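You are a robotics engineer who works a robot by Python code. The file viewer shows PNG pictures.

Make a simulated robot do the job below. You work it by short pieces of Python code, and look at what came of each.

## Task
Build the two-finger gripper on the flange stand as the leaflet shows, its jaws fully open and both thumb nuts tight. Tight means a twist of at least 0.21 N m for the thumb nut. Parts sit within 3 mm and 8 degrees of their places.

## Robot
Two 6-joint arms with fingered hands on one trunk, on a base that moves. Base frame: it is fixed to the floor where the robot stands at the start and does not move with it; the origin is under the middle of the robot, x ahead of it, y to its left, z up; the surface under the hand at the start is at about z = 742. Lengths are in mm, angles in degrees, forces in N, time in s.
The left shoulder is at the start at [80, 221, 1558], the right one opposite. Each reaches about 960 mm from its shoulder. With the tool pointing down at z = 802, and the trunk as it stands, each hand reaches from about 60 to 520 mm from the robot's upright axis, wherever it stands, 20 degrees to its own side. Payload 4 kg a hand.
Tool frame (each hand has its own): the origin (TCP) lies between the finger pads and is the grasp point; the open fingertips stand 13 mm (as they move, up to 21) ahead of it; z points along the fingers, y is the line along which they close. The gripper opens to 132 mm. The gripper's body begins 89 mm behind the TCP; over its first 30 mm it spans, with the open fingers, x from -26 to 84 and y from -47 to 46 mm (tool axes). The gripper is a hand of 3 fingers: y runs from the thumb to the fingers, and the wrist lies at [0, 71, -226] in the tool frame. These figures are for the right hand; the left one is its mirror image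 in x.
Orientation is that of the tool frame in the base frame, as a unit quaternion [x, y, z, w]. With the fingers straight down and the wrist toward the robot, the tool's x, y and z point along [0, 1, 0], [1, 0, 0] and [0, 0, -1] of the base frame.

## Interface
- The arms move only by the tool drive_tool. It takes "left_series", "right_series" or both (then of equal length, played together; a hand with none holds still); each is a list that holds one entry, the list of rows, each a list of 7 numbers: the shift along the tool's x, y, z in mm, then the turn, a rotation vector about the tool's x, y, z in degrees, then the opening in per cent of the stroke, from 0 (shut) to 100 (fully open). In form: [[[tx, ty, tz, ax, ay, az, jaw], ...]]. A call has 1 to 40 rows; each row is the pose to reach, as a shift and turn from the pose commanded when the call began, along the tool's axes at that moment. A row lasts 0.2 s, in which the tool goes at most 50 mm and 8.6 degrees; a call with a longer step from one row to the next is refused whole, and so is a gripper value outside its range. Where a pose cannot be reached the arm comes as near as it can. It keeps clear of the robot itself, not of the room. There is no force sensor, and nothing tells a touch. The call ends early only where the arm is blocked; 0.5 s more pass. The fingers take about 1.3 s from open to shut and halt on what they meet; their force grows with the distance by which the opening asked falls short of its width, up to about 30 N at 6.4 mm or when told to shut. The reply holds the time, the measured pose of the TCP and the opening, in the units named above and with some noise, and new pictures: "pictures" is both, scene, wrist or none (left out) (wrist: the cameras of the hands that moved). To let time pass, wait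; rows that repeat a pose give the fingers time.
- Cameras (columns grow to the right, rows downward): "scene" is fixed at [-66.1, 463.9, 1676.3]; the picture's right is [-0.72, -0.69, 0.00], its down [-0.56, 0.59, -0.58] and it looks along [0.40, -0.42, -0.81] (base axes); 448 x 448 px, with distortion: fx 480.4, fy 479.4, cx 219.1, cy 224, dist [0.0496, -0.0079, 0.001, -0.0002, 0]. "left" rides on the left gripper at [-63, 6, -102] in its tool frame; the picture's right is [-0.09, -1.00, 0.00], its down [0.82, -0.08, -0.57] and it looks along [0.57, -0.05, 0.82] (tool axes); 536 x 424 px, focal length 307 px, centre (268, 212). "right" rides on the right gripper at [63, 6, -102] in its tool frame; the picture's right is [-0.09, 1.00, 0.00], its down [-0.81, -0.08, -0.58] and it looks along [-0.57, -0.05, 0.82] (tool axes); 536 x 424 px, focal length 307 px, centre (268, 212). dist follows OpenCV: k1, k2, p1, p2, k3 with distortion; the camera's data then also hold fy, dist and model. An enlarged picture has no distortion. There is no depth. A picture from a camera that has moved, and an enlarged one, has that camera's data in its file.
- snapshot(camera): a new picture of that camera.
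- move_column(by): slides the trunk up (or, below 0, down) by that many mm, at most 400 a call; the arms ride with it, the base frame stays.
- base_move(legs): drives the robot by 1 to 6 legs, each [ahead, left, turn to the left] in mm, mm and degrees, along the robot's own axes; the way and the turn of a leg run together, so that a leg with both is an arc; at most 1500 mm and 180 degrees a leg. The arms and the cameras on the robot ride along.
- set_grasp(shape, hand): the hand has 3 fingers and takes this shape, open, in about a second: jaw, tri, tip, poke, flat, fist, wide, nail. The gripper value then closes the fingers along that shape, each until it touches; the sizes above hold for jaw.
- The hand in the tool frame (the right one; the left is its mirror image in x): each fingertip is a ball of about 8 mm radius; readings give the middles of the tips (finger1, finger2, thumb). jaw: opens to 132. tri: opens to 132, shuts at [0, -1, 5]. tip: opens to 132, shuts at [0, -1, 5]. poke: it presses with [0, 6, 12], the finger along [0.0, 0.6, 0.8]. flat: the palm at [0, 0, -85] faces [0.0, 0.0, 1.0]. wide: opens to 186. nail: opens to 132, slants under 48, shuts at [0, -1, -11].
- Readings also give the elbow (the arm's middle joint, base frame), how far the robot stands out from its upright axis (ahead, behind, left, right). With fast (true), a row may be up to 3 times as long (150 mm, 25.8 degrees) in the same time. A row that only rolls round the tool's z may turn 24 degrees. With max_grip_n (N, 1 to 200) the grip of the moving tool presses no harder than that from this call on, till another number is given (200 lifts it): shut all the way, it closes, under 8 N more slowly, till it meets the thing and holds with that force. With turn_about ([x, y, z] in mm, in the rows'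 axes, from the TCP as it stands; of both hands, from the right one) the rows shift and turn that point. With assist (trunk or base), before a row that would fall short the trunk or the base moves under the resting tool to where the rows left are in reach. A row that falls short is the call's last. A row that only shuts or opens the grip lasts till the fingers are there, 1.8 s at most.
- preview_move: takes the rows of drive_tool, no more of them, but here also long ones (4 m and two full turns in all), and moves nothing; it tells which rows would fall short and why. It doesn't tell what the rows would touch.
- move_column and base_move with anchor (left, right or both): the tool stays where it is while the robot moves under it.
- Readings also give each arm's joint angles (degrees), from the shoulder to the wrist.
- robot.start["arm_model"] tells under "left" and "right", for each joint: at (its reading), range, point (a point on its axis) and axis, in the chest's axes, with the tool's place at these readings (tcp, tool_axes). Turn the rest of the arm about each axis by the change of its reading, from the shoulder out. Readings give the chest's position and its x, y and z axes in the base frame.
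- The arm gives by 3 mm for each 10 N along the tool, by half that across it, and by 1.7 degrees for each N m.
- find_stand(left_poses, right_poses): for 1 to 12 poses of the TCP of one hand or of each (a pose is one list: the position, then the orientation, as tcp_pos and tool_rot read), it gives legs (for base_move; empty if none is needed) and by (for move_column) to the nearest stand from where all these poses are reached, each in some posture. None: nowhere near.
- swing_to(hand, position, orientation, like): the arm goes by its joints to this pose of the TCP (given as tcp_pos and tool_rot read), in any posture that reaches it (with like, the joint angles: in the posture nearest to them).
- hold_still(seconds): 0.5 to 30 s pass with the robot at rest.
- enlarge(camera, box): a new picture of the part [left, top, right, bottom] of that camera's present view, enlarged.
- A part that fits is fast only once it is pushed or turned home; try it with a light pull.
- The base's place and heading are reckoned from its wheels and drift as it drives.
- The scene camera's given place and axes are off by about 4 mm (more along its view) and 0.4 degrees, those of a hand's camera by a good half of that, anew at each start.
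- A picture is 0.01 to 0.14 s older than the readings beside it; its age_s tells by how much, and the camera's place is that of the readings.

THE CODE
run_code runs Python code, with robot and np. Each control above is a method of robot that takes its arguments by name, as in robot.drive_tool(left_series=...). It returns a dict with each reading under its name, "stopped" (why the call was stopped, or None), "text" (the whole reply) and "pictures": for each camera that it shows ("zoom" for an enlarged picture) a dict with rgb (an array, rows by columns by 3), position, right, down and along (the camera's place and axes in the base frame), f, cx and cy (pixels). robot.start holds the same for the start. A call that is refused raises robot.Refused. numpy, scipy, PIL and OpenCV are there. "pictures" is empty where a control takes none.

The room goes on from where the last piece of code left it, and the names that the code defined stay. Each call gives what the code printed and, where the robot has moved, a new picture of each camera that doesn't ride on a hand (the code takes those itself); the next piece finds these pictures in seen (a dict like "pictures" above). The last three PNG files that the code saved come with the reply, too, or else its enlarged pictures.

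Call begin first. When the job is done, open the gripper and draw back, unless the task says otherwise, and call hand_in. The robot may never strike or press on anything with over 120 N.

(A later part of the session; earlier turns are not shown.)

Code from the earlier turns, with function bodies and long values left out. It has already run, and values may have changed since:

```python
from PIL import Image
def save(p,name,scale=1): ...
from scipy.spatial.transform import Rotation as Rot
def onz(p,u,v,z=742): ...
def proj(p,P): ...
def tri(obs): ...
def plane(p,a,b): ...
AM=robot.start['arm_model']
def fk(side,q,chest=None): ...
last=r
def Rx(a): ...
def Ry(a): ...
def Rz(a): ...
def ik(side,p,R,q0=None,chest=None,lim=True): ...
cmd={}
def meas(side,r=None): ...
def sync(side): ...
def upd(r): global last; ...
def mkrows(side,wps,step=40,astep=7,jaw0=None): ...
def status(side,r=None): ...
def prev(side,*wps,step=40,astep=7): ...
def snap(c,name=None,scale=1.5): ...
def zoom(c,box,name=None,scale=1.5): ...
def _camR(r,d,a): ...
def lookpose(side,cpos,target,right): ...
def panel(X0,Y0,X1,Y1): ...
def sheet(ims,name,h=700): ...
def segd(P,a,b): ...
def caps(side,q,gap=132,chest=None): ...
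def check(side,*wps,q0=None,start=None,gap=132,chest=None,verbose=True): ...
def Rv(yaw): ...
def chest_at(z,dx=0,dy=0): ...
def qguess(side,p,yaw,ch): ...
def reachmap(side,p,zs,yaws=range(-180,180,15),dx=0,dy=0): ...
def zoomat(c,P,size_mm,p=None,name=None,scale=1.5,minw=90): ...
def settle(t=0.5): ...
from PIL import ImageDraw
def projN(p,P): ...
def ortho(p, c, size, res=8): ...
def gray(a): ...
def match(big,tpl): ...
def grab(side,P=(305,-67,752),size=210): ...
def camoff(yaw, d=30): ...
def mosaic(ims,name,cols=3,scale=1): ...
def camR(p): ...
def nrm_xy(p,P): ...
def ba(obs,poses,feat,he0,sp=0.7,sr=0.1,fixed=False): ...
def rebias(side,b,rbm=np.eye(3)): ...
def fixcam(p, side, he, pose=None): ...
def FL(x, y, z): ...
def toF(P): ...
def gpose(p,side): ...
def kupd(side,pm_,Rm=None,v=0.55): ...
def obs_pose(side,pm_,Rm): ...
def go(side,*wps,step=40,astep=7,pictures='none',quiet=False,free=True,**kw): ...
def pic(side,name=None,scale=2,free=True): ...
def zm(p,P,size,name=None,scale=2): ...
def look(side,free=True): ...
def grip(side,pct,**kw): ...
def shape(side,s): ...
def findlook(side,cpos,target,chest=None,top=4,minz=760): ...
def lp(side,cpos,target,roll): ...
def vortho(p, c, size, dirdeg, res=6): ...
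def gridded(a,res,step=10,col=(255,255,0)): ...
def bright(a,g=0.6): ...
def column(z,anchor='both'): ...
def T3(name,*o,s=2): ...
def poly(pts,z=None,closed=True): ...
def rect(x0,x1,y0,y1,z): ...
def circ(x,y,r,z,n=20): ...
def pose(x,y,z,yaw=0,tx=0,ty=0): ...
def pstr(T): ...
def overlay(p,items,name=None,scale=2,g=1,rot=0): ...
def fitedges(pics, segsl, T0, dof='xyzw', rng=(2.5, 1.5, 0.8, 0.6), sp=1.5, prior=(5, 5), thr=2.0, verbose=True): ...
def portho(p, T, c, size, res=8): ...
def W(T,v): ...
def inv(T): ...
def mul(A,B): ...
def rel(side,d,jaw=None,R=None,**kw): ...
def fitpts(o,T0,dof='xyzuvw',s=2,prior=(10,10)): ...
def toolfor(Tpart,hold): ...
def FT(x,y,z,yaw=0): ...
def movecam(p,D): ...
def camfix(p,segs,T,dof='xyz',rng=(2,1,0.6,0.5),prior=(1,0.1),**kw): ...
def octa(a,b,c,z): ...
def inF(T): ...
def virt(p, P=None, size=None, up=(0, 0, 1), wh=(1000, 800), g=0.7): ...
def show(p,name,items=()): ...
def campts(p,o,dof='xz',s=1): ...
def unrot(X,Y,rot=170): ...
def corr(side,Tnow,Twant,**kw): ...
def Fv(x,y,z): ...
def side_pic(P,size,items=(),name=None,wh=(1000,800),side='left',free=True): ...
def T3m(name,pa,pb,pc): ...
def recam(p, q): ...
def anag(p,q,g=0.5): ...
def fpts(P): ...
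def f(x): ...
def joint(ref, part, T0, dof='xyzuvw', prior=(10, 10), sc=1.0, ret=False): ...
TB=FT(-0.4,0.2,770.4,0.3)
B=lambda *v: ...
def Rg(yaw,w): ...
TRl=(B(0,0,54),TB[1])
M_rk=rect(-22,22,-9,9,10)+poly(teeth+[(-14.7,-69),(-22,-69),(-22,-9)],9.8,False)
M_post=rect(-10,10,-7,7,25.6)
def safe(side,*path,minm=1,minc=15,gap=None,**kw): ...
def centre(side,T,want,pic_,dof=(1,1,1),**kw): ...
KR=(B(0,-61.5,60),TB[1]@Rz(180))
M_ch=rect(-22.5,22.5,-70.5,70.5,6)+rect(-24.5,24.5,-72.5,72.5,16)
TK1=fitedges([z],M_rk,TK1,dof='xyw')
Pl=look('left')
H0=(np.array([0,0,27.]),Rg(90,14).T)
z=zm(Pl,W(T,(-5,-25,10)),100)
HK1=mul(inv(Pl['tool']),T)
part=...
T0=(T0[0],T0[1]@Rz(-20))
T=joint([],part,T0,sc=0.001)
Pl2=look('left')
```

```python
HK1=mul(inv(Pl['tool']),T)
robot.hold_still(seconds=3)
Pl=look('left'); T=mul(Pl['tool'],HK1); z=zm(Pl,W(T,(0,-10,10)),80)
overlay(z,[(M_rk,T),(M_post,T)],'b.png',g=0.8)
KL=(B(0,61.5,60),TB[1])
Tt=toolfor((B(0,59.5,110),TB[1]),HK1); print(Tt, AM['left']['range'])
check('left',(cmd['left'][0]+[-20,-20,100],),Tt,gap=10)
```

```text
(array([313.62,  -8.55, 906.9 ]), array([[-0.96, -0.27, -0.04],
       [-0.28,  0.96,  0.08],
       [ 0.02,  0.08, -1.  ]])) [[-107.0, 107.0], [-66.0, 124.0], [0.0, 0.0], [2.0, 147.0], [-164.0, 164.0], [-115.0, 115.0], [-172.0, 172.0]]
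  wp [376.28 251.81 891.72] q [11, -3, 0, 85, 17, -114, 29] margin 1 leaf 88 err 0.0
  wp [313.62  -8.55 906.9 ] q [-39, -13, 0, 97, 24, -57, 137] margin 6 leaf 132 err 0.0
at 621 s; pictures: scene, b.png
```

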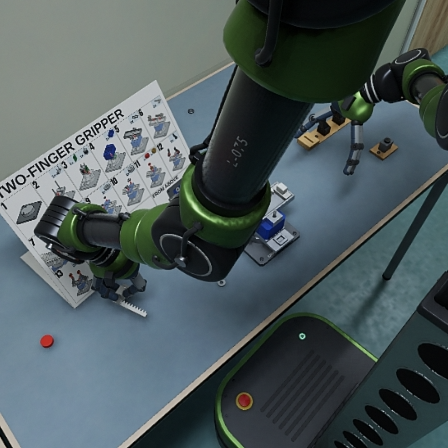

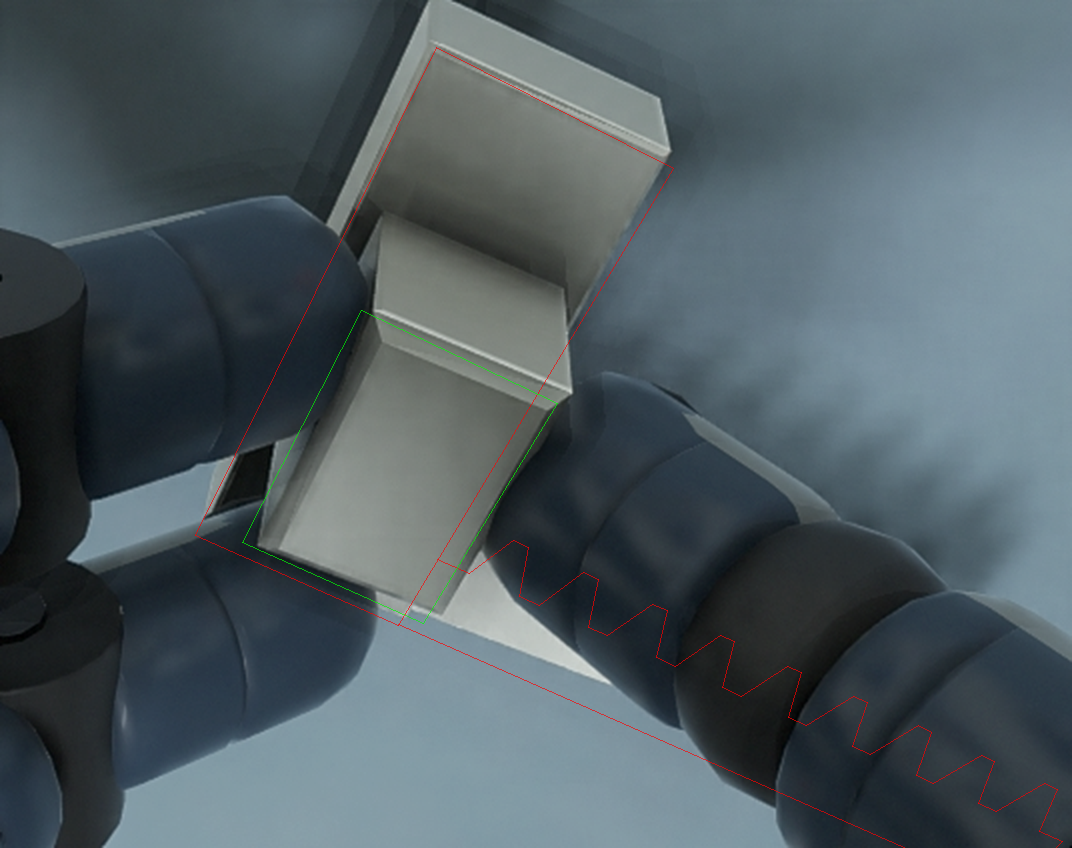

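```python
rel('left',(0,0,-24.3),step=3,free=False)
grip('left',14); grip('left',26)
rel('left',(0,0,60),step=12,free=False)
for sh in ['tri','tip']:
    shape('left',sh)
    for pc_ in (50,25,10,0): grip('left',pc_)
    save(pic('left'),sh+'.png',2)
```

```text
t=623.1 left p=[395.6 271.3 767.5] dev=[-0.68 -0.51  0.08] rdev=[-0.03  0.06  0.05] gap=10.4 q=[13, 11, 0, 43, 14, -89, 20] cz=1586.0
 grip 14 gap 19.9 [[-11.7, 17.0, 5.2], [12.0, 16.6, 5.6], [0.1, -17.5, 2.9]] 
 grip 26 gap 32.9 [[-12.2, 24.3, 5.0], [12.0, 25.7, 5.1], [-0.3, -26.3, 4.1]] 
t=626.4 left p=[395.7 272.6 828.6] dev=[-0.58  0.79  1.18] rdev=[-0.03  0.06  0.05] gap=33.0 q=[13, 4, 0, 66, 14, -103, 23] cz=1585.9
tri 129.8 [[-11.6, 72.1, 5.6], [11.4, 72.4, 6.1], [-0.7, -72.4, 4.0]]
 grip 50 gap 65.5 [[-11.8, 41.1, 5.0], [11.3, 41.5, 5.4], [-0.2, -41.7, 4.1]] 
 grip 25 gap 29.0 [[-12.1, 21.6, 4.2], [12.8, 21.7, 3.8], [0.4, -20.4, 3.0]] 
 grip 10 gap 12.8 [[-11.8, 13.0, 5.3], [12.1, 12.6, 5.4], [-0.1, -14.3, 2.9]] 
 grip 0 gap 0.1 [[-11.8, 0.7, 3.1], [11.0, 0.7, 3.1], [-0.3, 0.8, 0.3]] 
tip 132.1 [[-12.4, 67.6, 8.5], [11.8, 67.6, 8.4], [-0.4, -70.6, 5.9]]
 grip 50 gap 56.2 [[-12.6, 36.9, 5.4], [11.9, 37.0, 5.6], [-0.8, -36.2, 3.2]] 
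 grip 25 gap 33.5 [[-12.2, 23.9, 4.7], [12.4, 23.8, 5.0], [0.7, -25.3, 4.2]] 
 grip 10 gap 12.9 [[-12.1, 13.6, 4.8], [12.2, 12.2, 4.5], [0.1, -15.1, 4.1]] 
 grip 0 gap 0.2 [[-11.0, 0.3, 2.7], [12.0, 1.0, 3.3], [0.3, 1.8, 0.5]]
at 640 s; pictures: scene, tri.png, tip.png
```

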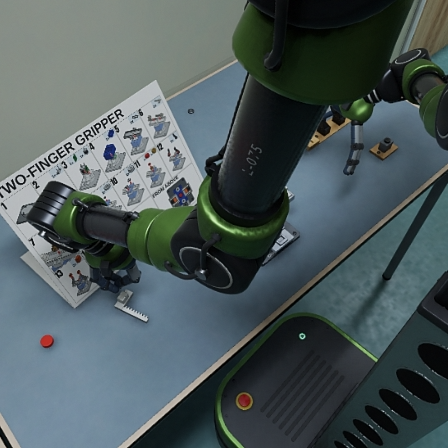

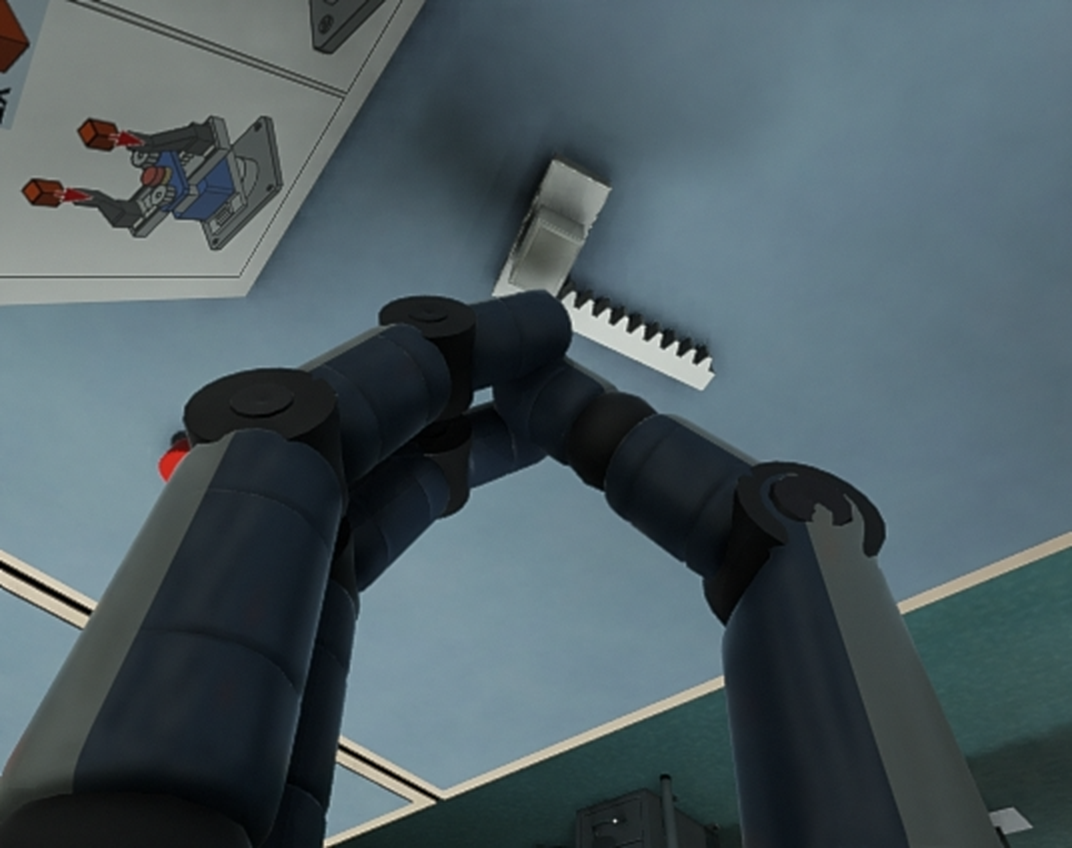

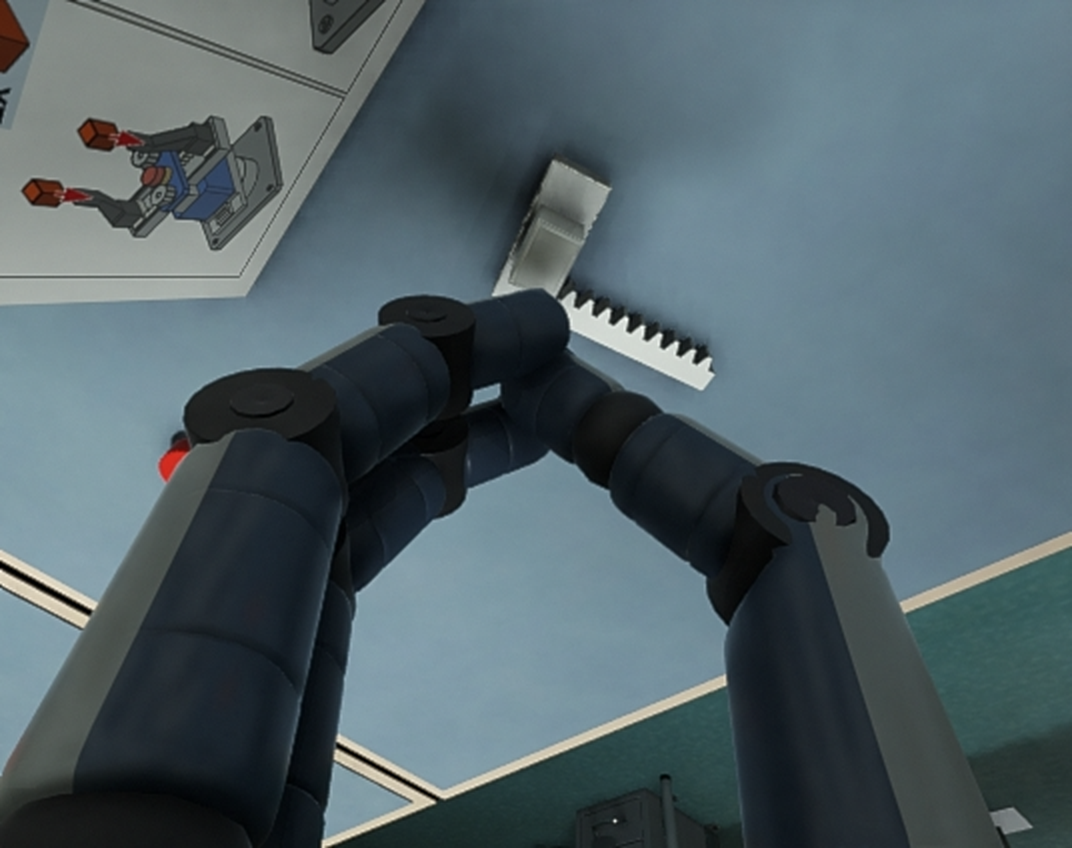

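```python
shape('left','jaw'); grip('left',24)
TK1=pose(400.4,270.2,741,-73.4)
Pl=look('left'); z=zm(Pl,W(TK1,(-5,-25,10)),110)
TK1=fitedges([z],M_rk,TK1,dof='xyw',rng=(4,2.5,1.5,0.8))
yw=np.degrees(np.arctan2(TK1[1][1,0],TK1[1][0,0]))
safe('left',(W(TK1,(0,0,42)),Rg(yw+90,14)),step=15)
Pl=look('left'); z=zm(Pl,W(TK1,(-5,-25,10)),100)
T=fitedges([z],M_rk+M_post,TK1,dof='xyzw'); print(mul(inv(T),Pl['tool'])[0])
centre('left',T,(0,0,25.5),Pl,step=5)
Pl=look('left'); z=zm(Pl,W(TK1,(-5,-25,10)),100)
T=fitedges([z],M_rk+M_post,T,dof='xyzw'); print(mul(inv(T),Pl['tool']))
overlay(z,[(M_rk,T),(M_post,T)],'b.png',g=0.8)
```

```text
jaw 130.1 [[-12.7, 67.5, 7.5], [12.0, 69.0, 6.8], [-0.1, -70.9, 5.0]]
 grip 24 gap 29.3 [[-12.0, 22.4, 6.0], [12.5, 22.9, 5.7], [0.2, -24.9, 4.0]] 
fit [400.22 269.84 741.  ] yaw -72.62 tilt(x,y) -0.00,0.00 inliers ['61%']
t=644.5 left p=[401.1 270.9 784.2] dev=[0.88 1.06 1.2 ] rdev=[-0.04 -0.19 -0.29] gap=30.0 q=[10, 10, 0, 48, 4, -94, 6] cz=1586.7
fit [399.61 270.44 739.97] yaw -72.55 tilt(x,y) -0.00,0.00 inliers ['67%']
[ 0.84  0.92 42.95]
t=646.2 left p=[401.5 270.9 766.1] dev=[1.89 0.46 0.63] rdev=[ 0.05 -0.2  -0.15] gap=30.0 q=[10, 14, 0, 39, 4, -89, 6] cz=1586.7
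fit [398.96 269.9  741.25] yaw -72.66 tilt(x,y) -0.00,0.00 inliers ['66%']
(array([-0.41,  1.34, 24.33]), array([[-1.  ,  0.  ,  0.  ],
       [ 0.  ,  1.  ,  0.07],
       [ 0.  ,  0.07, -1.  ]]))
at 647 s; pictures: scene, b.png
```

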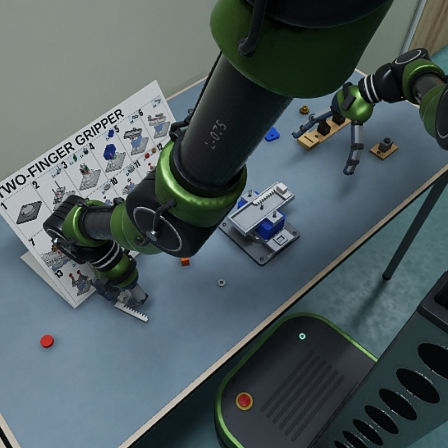

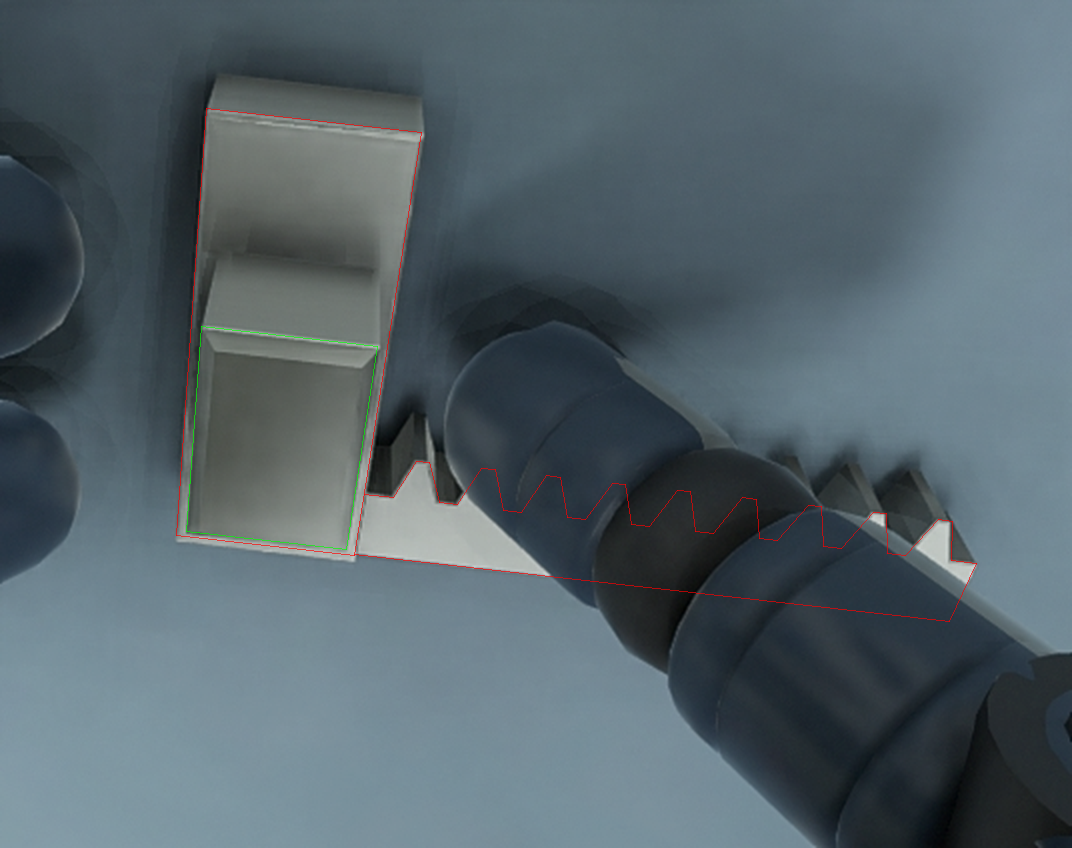

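```python
def balls(p,name,side='left',r=8,items=(),scale=2,g=0.7):
    a=overlay(p,items,None,scale=scale,g=g); im=Image.fromarray(a); d=ImageDraw.Draw(im,'RGBA')
    for f_ in last[side+'_fingertips']:
        c_=W(p['tool'],f_); v_=c_-p['position']; D_=np.linalg.norm(v_); v_/=D_; e1=np.cross(v_,[0,0,1.]); e1/=np.linalg.norm(e1); e2=np.cross(v_,e1)
        pts=[tuple(proj(p,c_+r*1.003*(np.cos(t)*e1+np.sin(t)*e2))*scale-.5) for t in np.linspace(0,2*np.pi,60)]
        d.line(pts,fill=(255,255,0,200))
    im.save(name)
rel('left',T[1]@np.array([0,-1.0,0.5]),quiet=True)
grip('left',13)
Pl=look('left'); z=zm(Pl,W(TK1,(0,0,20)),70)
T=fitedges([z],M_rk+M_post,T,dof='xyzw'); print(mul(inv(T),Pl['tool'])[0])
balls(z,'b.png',items=[(M_rk,T),(M_post,T)])
```

```text
grip 13 gap 16.8 [[-12.7, 15.8, 5.5], [11.9, 15.8, 4.6], [0.3, -18.3, 3.9]] 
fit [400.42 269.68 741.93] yaw -73.17 tilt(x,y) -0.00,0.00 inliers ['47%']
[-1.14 -0.77 23.84]
at 649 s; pictures: scene, b.png
```

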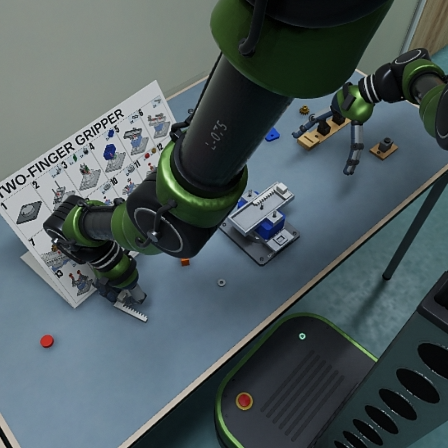

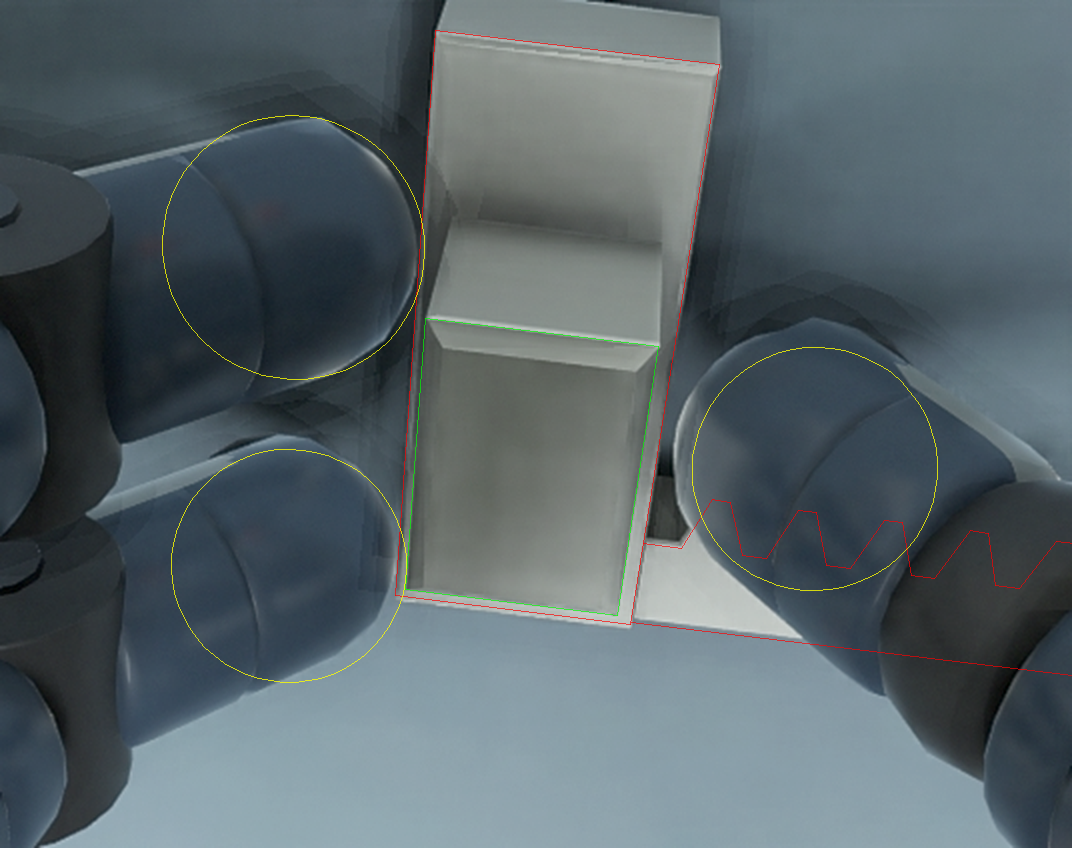

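```python
H0=mul(inv(Pl['tool']),T)
grip('left',8.5)
rel('left',(0,0,15),step=5,free=False)
Pl=look('left'); T=mul(Pl['tool'],H0); z=zm(Pl,W(T,(0,-15,10)),100)
T=fitedges([z],M_rk+M_post,T,dof='xyzuvw'); HK1=mul(inv(Pl['tool']),T); print(HK1,last['left_fingertips'])
overlay(z,[(M_rk,T),(M_post,T)],'b.png',g=0.8)
```

```text
grip 8.5 gap 14.2 [[-12.1, 12.7, 3.9], [11.9, 12.8, 4.7], [0.3, -12.3, 1.8]] 
t=650.9 left p=[399.5 269.9 781.6] dev=[ 0.15 -0.64  0.82] rdev=[ 0.07 -0.02 -0.02] gap=12.7 q=[10, 10, 0, 48, 4, -94, 6] cz=1586.6
fit [400.46 268.03 757.44] yaw -78.50 tilt(x,y) -1.11,-0.44 inliers ['51%']
(array([-2.38, -1.23, 23.44]), array([[-0.99, -0.1 ,  0.02],
       [-0.1 ,  0.99,  0.07],
       [-0.03,  0.06, -1.  ]])) [[-12.3, 11.7, 4.1], [12.3, 12.3, 5.2], [0.1, -13.5, 3.2]]
at 651 s; pictures: scene, b.png
```

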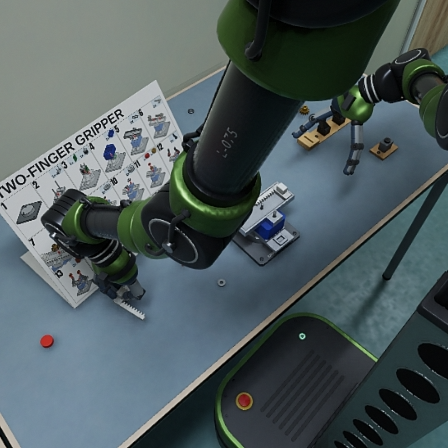

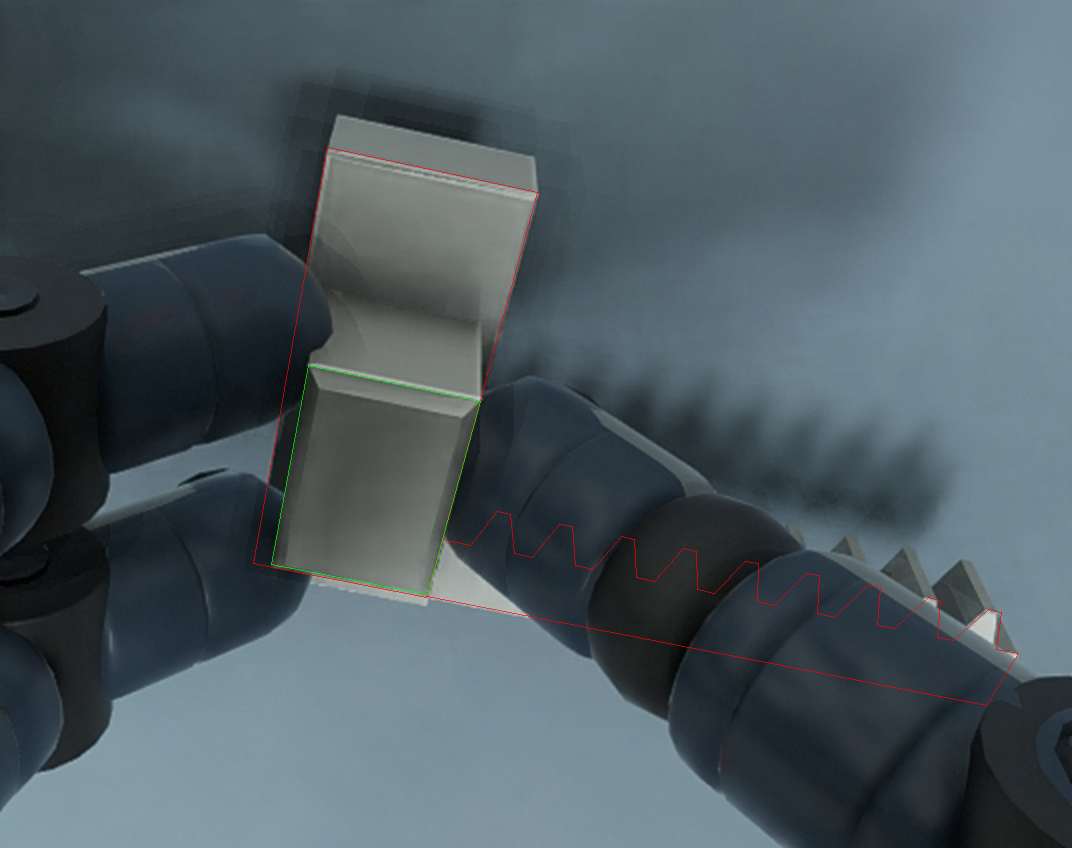

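```python
upd(robot.hold_still(seconds=4))
Pl=look('left'); T=mul(Pl['tool'],HK1); z=zm(Pl,W(T,(0,-15,10)),100); print(pstr(T))
T=fitedges([z],M_rk+M_post,T,dof='xyzuvw'); HK1=mul(inv(Pl['tool']),T); print(HK1,last['left_fingertips'])
overlay(z,[(M_rk,T),(M_post,T)],'b.png',g=0.8)
```

```text
[400.49 267.84 757.5 ] yaw -78.49 tilt(x,y) -1.11,-0.44
fit [400.51 267.77 757.6 ] yaw -78.47 tilt(x,y) -1.17,-0.44 inliers ['53%']
(array([-2.45, -1.23, 23.33]), array([[-0.99, -0.1 ,  0.02],
       [-0.1 ,  0.99,  0.07],
       [-0.03,  0.06, -1.  ]])) [[-12.3, 11.7, 4.1], [12.3, 12.3, 5.2], [0.1, -13.5, 3.2]]
at 656 s; pictures: scene, b.png
```

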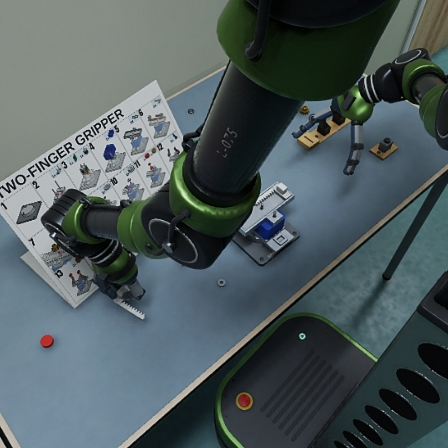

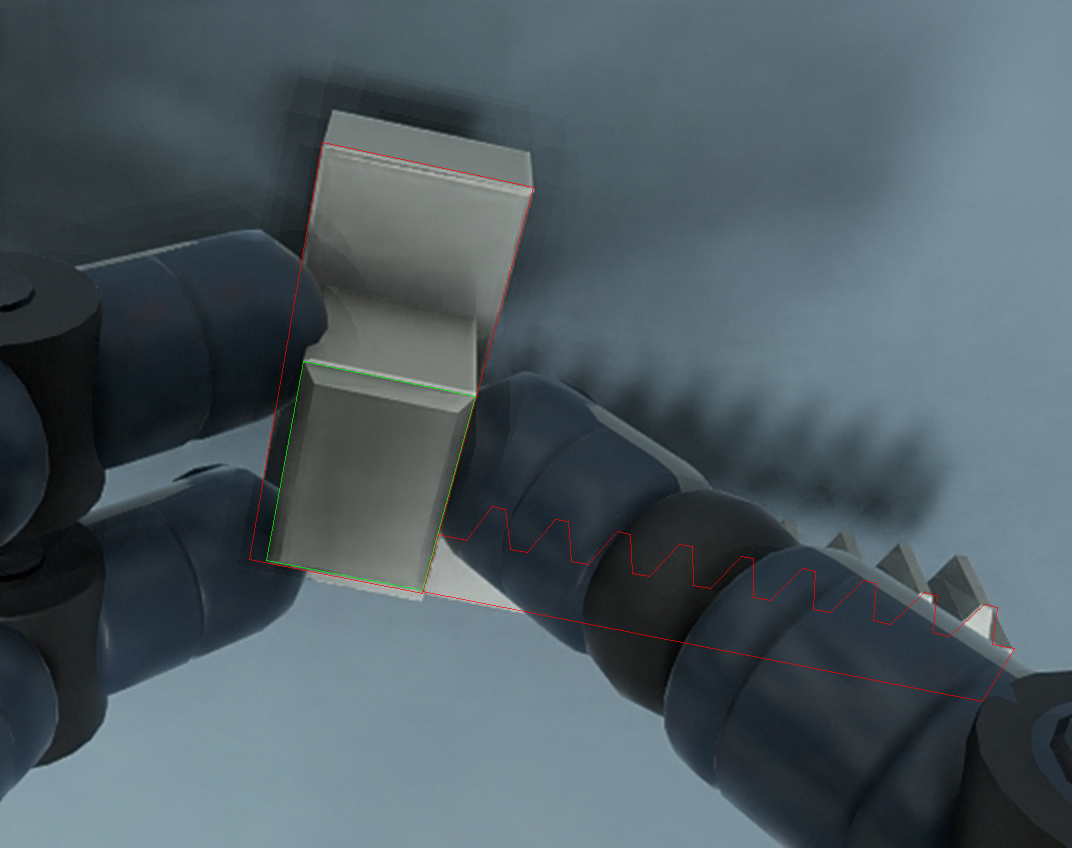

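```python
Tw=(B(0,59.5,95),TB[1]); Tt=toolfor(Tw,HK1)
safe('left',(cmd['left'][0]+[-15,-10,50],),((345,170,885),Rg(70,14)),(Tt[0]+[0,20,15],Tt[1]),Tt,step=25,astep=5)
Pl=look('left'); T=mul(Pl['tool'],HK1); z=zm(Pl,W(T,(0,-15,10)),100); print(inF(T))
T=fitedges([z],M_rk+M_post,T,dof='xyzuvw'); HK1=mul(inv(Pl['tool']),T); print(inF(T))
overlay(Pl,[(M_rk,T),(M_ch,TRl),(M_rk,KR)],'b.png',g=0.8)
u=side_pic(B(0,40,80),100,[(M_ch,TRl),(M_rk,T)],'a.png',side='right')
```

```text
t=660.9 left p=[309.3  -7.1 887.4] dev=[-4.49 -1.67 -1.41] rdev=[-0.14  0.03  0.09] gap=11.6 q=[-36, -12, 0, 92, 33, -62, 116] cz=1587.0
  (large offset left [-4.29 -1.47 -1.71])
F: [ -3.92  58.19 863.15] yaw 0.32 tilt(x,y) -0.30,-0.10
fit [313.09  -6.11 863.89] yaw -5.34 tilt(x,y) -0.13,-1.38 inliers ['47%']
F: [ -3.27  58.43 863.89] yaw -0.38 tilt(x,y) -0.01,-1.38
at 662 s; pictures: scene, b.png, a.png
```

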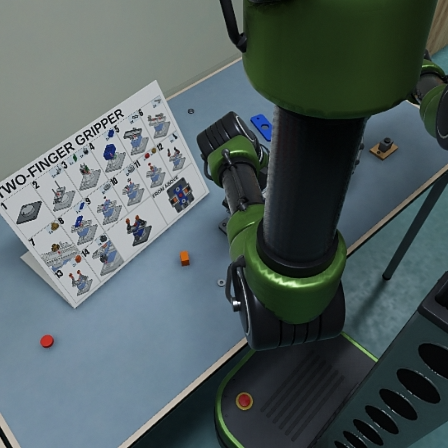

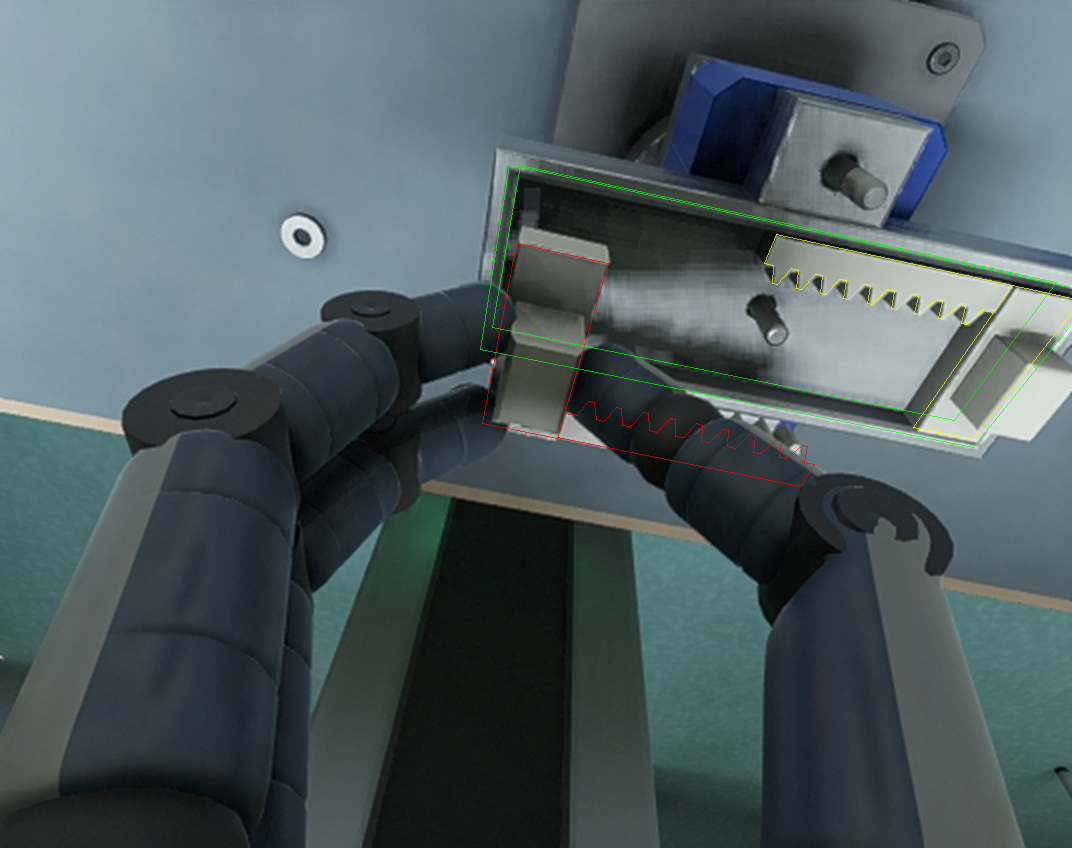

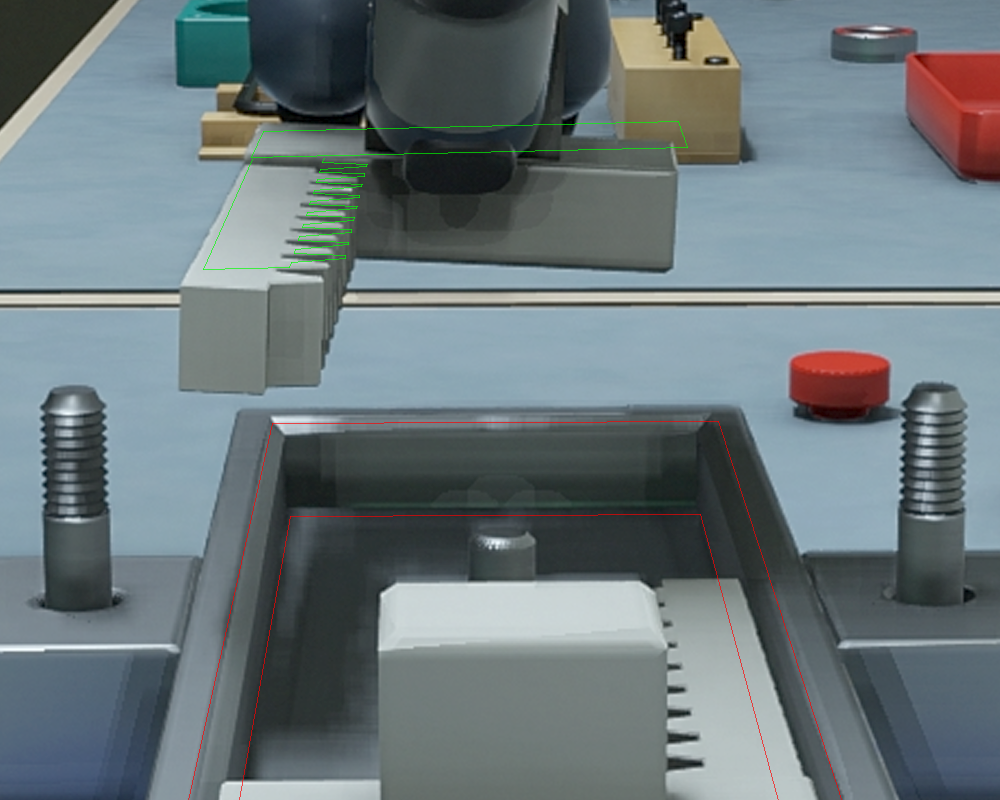

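```python
own=lambda z,T,pts:[(z,1,P_,proj(z,W(T,P_))) for P_ in pts]
KP=[(22,9,10),(22,-9,10),(10,7,25.5),(10,-7,25.5),(-10,7,25.5),(-10,-7,25.5)]
part=own(z,T,KP)+[(u,1,(-22,-69,10),(181,288)),(u,1,(-22,-69,0),(179,389)),(u,1,(-14.7,-69,0),(266,393)),(u,1,(22,-9,10),(677,170)),(u,1,(22,-9,0),(673,271)),(u,1,(22,9,10),(673,142)),(u,1,(-22,9,10),(259,124))]
T=joint([],part,T,sc=0.7)
HK1=mul(inv(z['tool']),T)
corr('left',T,(B(0,59,75),TB[1]),step=5)
Pl=look('left'); T=mul(Pl['tool'],HK1); z=zm(Pl,W(T,(0,-20,10)),110); print(inF(T))
overlay(z,[(M_rk,T),(M_ch,TRl),(M_rk,KR)],'b.png',g=0.8)
u=side_pic(B(0,30,75),80,[(M_ch,TRl),(M_rk,T)],'a.png',side='right')
```

```text
F: [ -4.6   58.9  863.45] yaw -1.31 tilt(x,y) 1.13,2.10 | cams [[-0.1, -0.0, -0.4], [0.1, 0.0, 0.4]] | res [0.1, 0.3, 0.6, 0.5, 0.2, 0.2, 1.0, 0.2, 0.1, 0.2, 0.3, 0.1, 0.1]
t=663.3 left p=[314.6  -4.6 871.3] dev=[1.05 1.51 2.84] rdev=[ 0.13 -0.18 -0.21] gap=12.2 q=[-36, -13, 0, 90, 34, -56, 114] cz=1587.0
F: [  0.    60.54 846.52] yaw 0.09 tilt(x,y) 0.34,-0.13
at 664 s; pictures: scene, b.png, a.png
```

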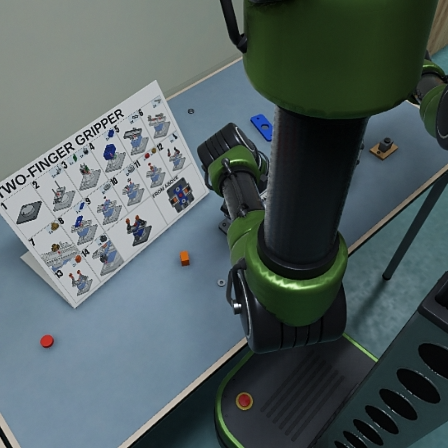

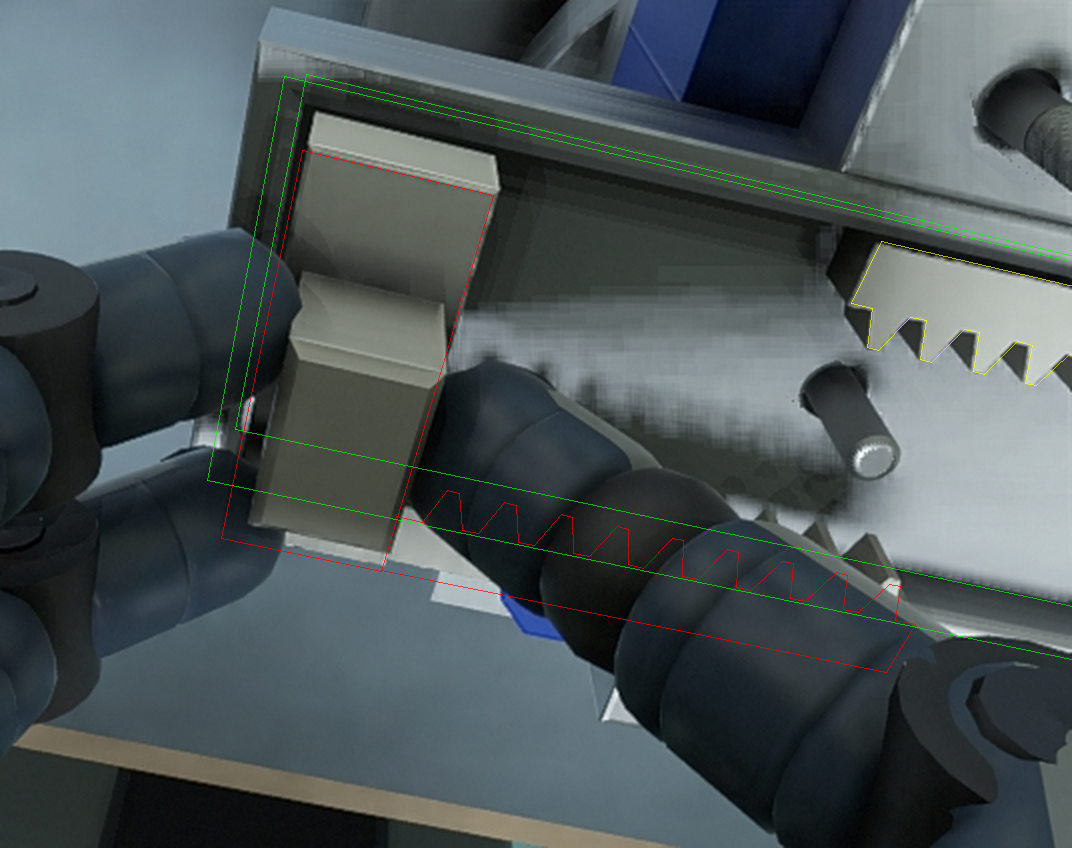

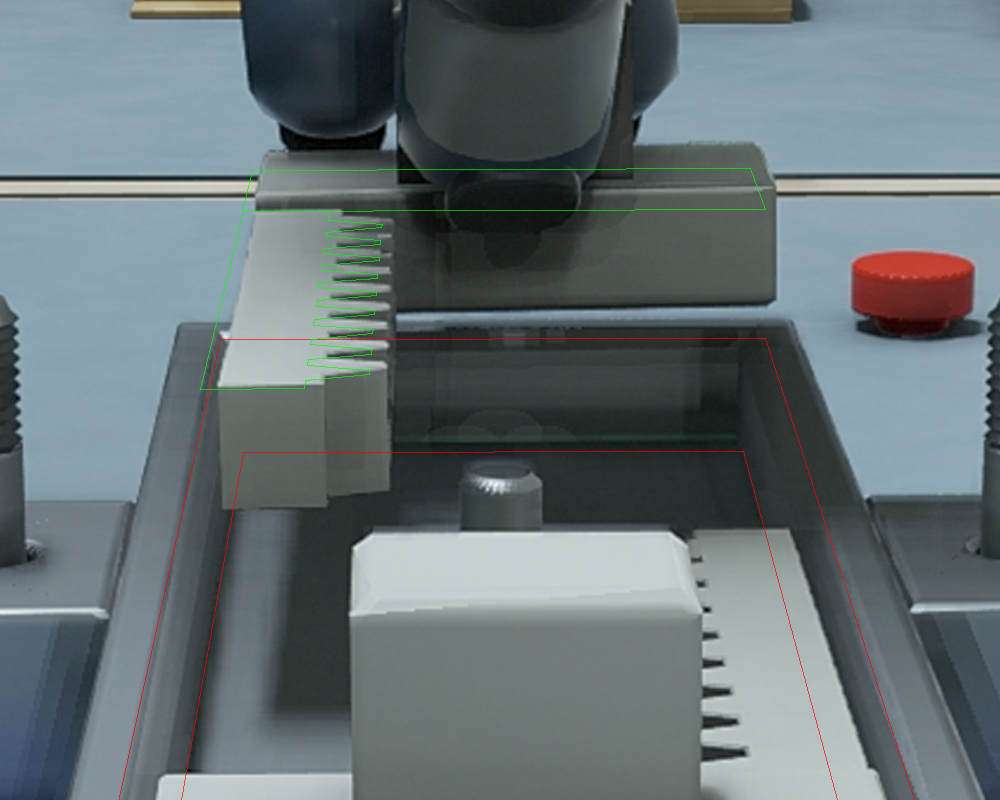

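```python
part=[(z,2,(22,9,10),(308,147)),(z,2,(22,-9,10),(499,190)),(z,2,(22,9,0),(314,113)),(z,2,(22,-9,0),(495,156)),(z,2,(10,7,25.5),(291,341)),(z,2,(10,-7,25.5),(445,374)),(z,2,(-10,7,25.5),(250,525)),(z,2,(-10,-7,25.5),(392,553))]
part+=[(u,1,(-22,-69,9.5),(218,387)),(u,1,(-22,-69,0),(222,508)),(u,1,(-14.7,-69,0),(327,507)),(u,1,(22,-9,10),(776,187)),(u,1,(22,-9,0),(775,303)),(u,1,(22,9,10),(760,143)),(u,1,(-22,9,10),(266,152))]
ref=[(u,1,B(-27.5,75.5,70),(177,323)),(u,1,B(27.5,75.5,70),(793,319)),(u,1,B(22.5,70.5,60),(738,440)),(u,1,B(0,0,75.5),(501,468)),(z,2,B(27.5,75.5,70),(260,44)),(z,2,B(0,0,75.5),(875,457))]
T=joint(ref,part,T,sc=1.5); print(mul(inv(TB),T)[0], inF(TB))
```

```text
F: [  1.44  60.76 847.12] yaw 0.20 tilt(x,y) 0.71,-0.94 | cams [[0.3, -0.8, -1.0], [0.8, 0.4, 1.4]] | res [0.9, 0.1, 0.1, 0.7, 0.5, 0.6, 0.2, 0.2, 0.2, 0.5, 0.1, 0.3, 0.2, 0.3, 0.5, 0.1, 0.2, 0.0, 0.1, 0.2, 0.3]
[ 2.15 60.55 76.72] F: [ -0.4   0.2 770.4] yaw 0.30 tilt(x,y) -0.00,0.00
at 664 s; pictures: none, as the robot has not moved
```

```python
T=(T[0],Rot.from_rotvec(np.radians([0.3,-0.6,0])).as_matrix()@TB[1])
corr('left',T,(B(0,59.5,72.3),TB[1]),step=2)
Pl=look('left'); z=zm(Pl,B(0,40,80),110); overlay(z,[],'b.png',g=0.7)
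u=side_pic(B(0,30,75),80,[],'a.png',side='right')
```

```text
t=665.5 left p=[314.   -3.9 867.6] dev=[1.68 1.81 2.41] rdev=[-0.43  0.17 -0.14] gap=13.4 q=[-35, -12, 0, 89, 36, -56, 113] cz=1587.0
at 666 s; pictures: scene, b.png, a.png
```

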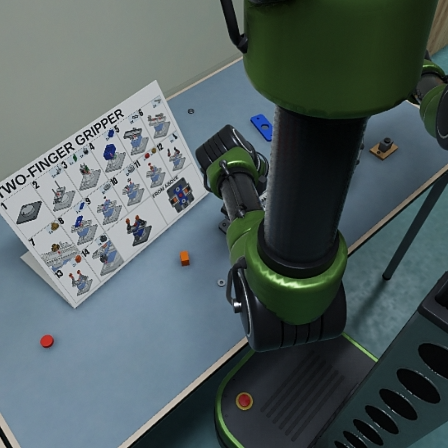

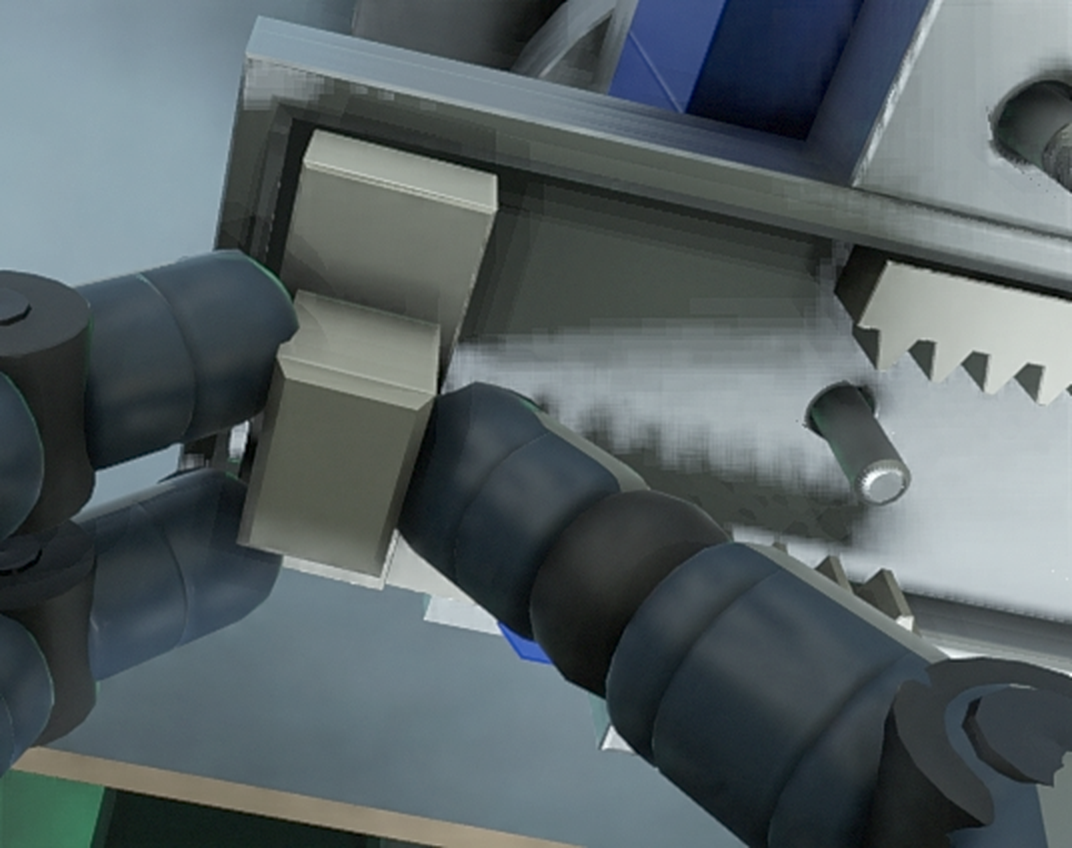

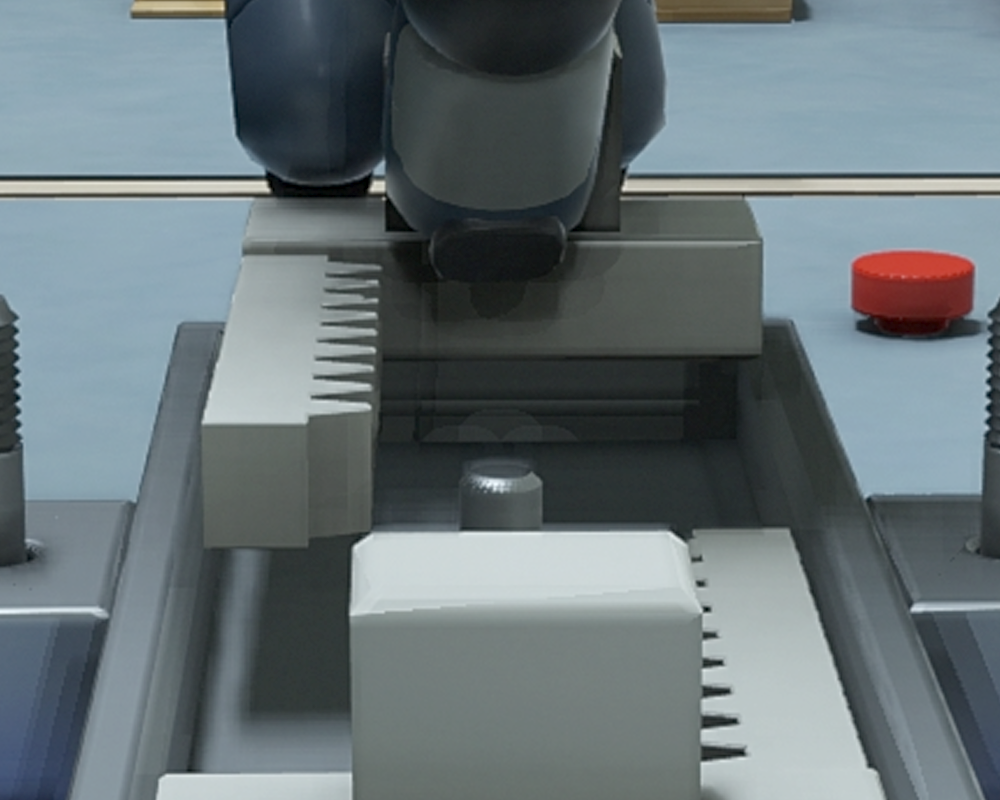

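```python
rel('left',Fv(-0.9,0,0),quiet=True,free=False)
rel('left',Fv(0,0,-4.5),step=1.5,free=False)
Pl=look('left',False); z=zm(Pl,B(0,40,80),110); overlay(z,[],'b.png',g=0.7)
u=side_pic(B(0,30,75),80,[],'a.png',side='right')
```

```text
t=668.5 left p=[311.8  -4.8 863.2] dev=[-0.24  0.28  1.87] rdev=[-0.33  0.15 -0.  ] gap=11.4 q=[-36, -12, 0, 88, 36, -56, 113] cz=1586.9
at 670 s; pictures: scene, b.png, a.png
```

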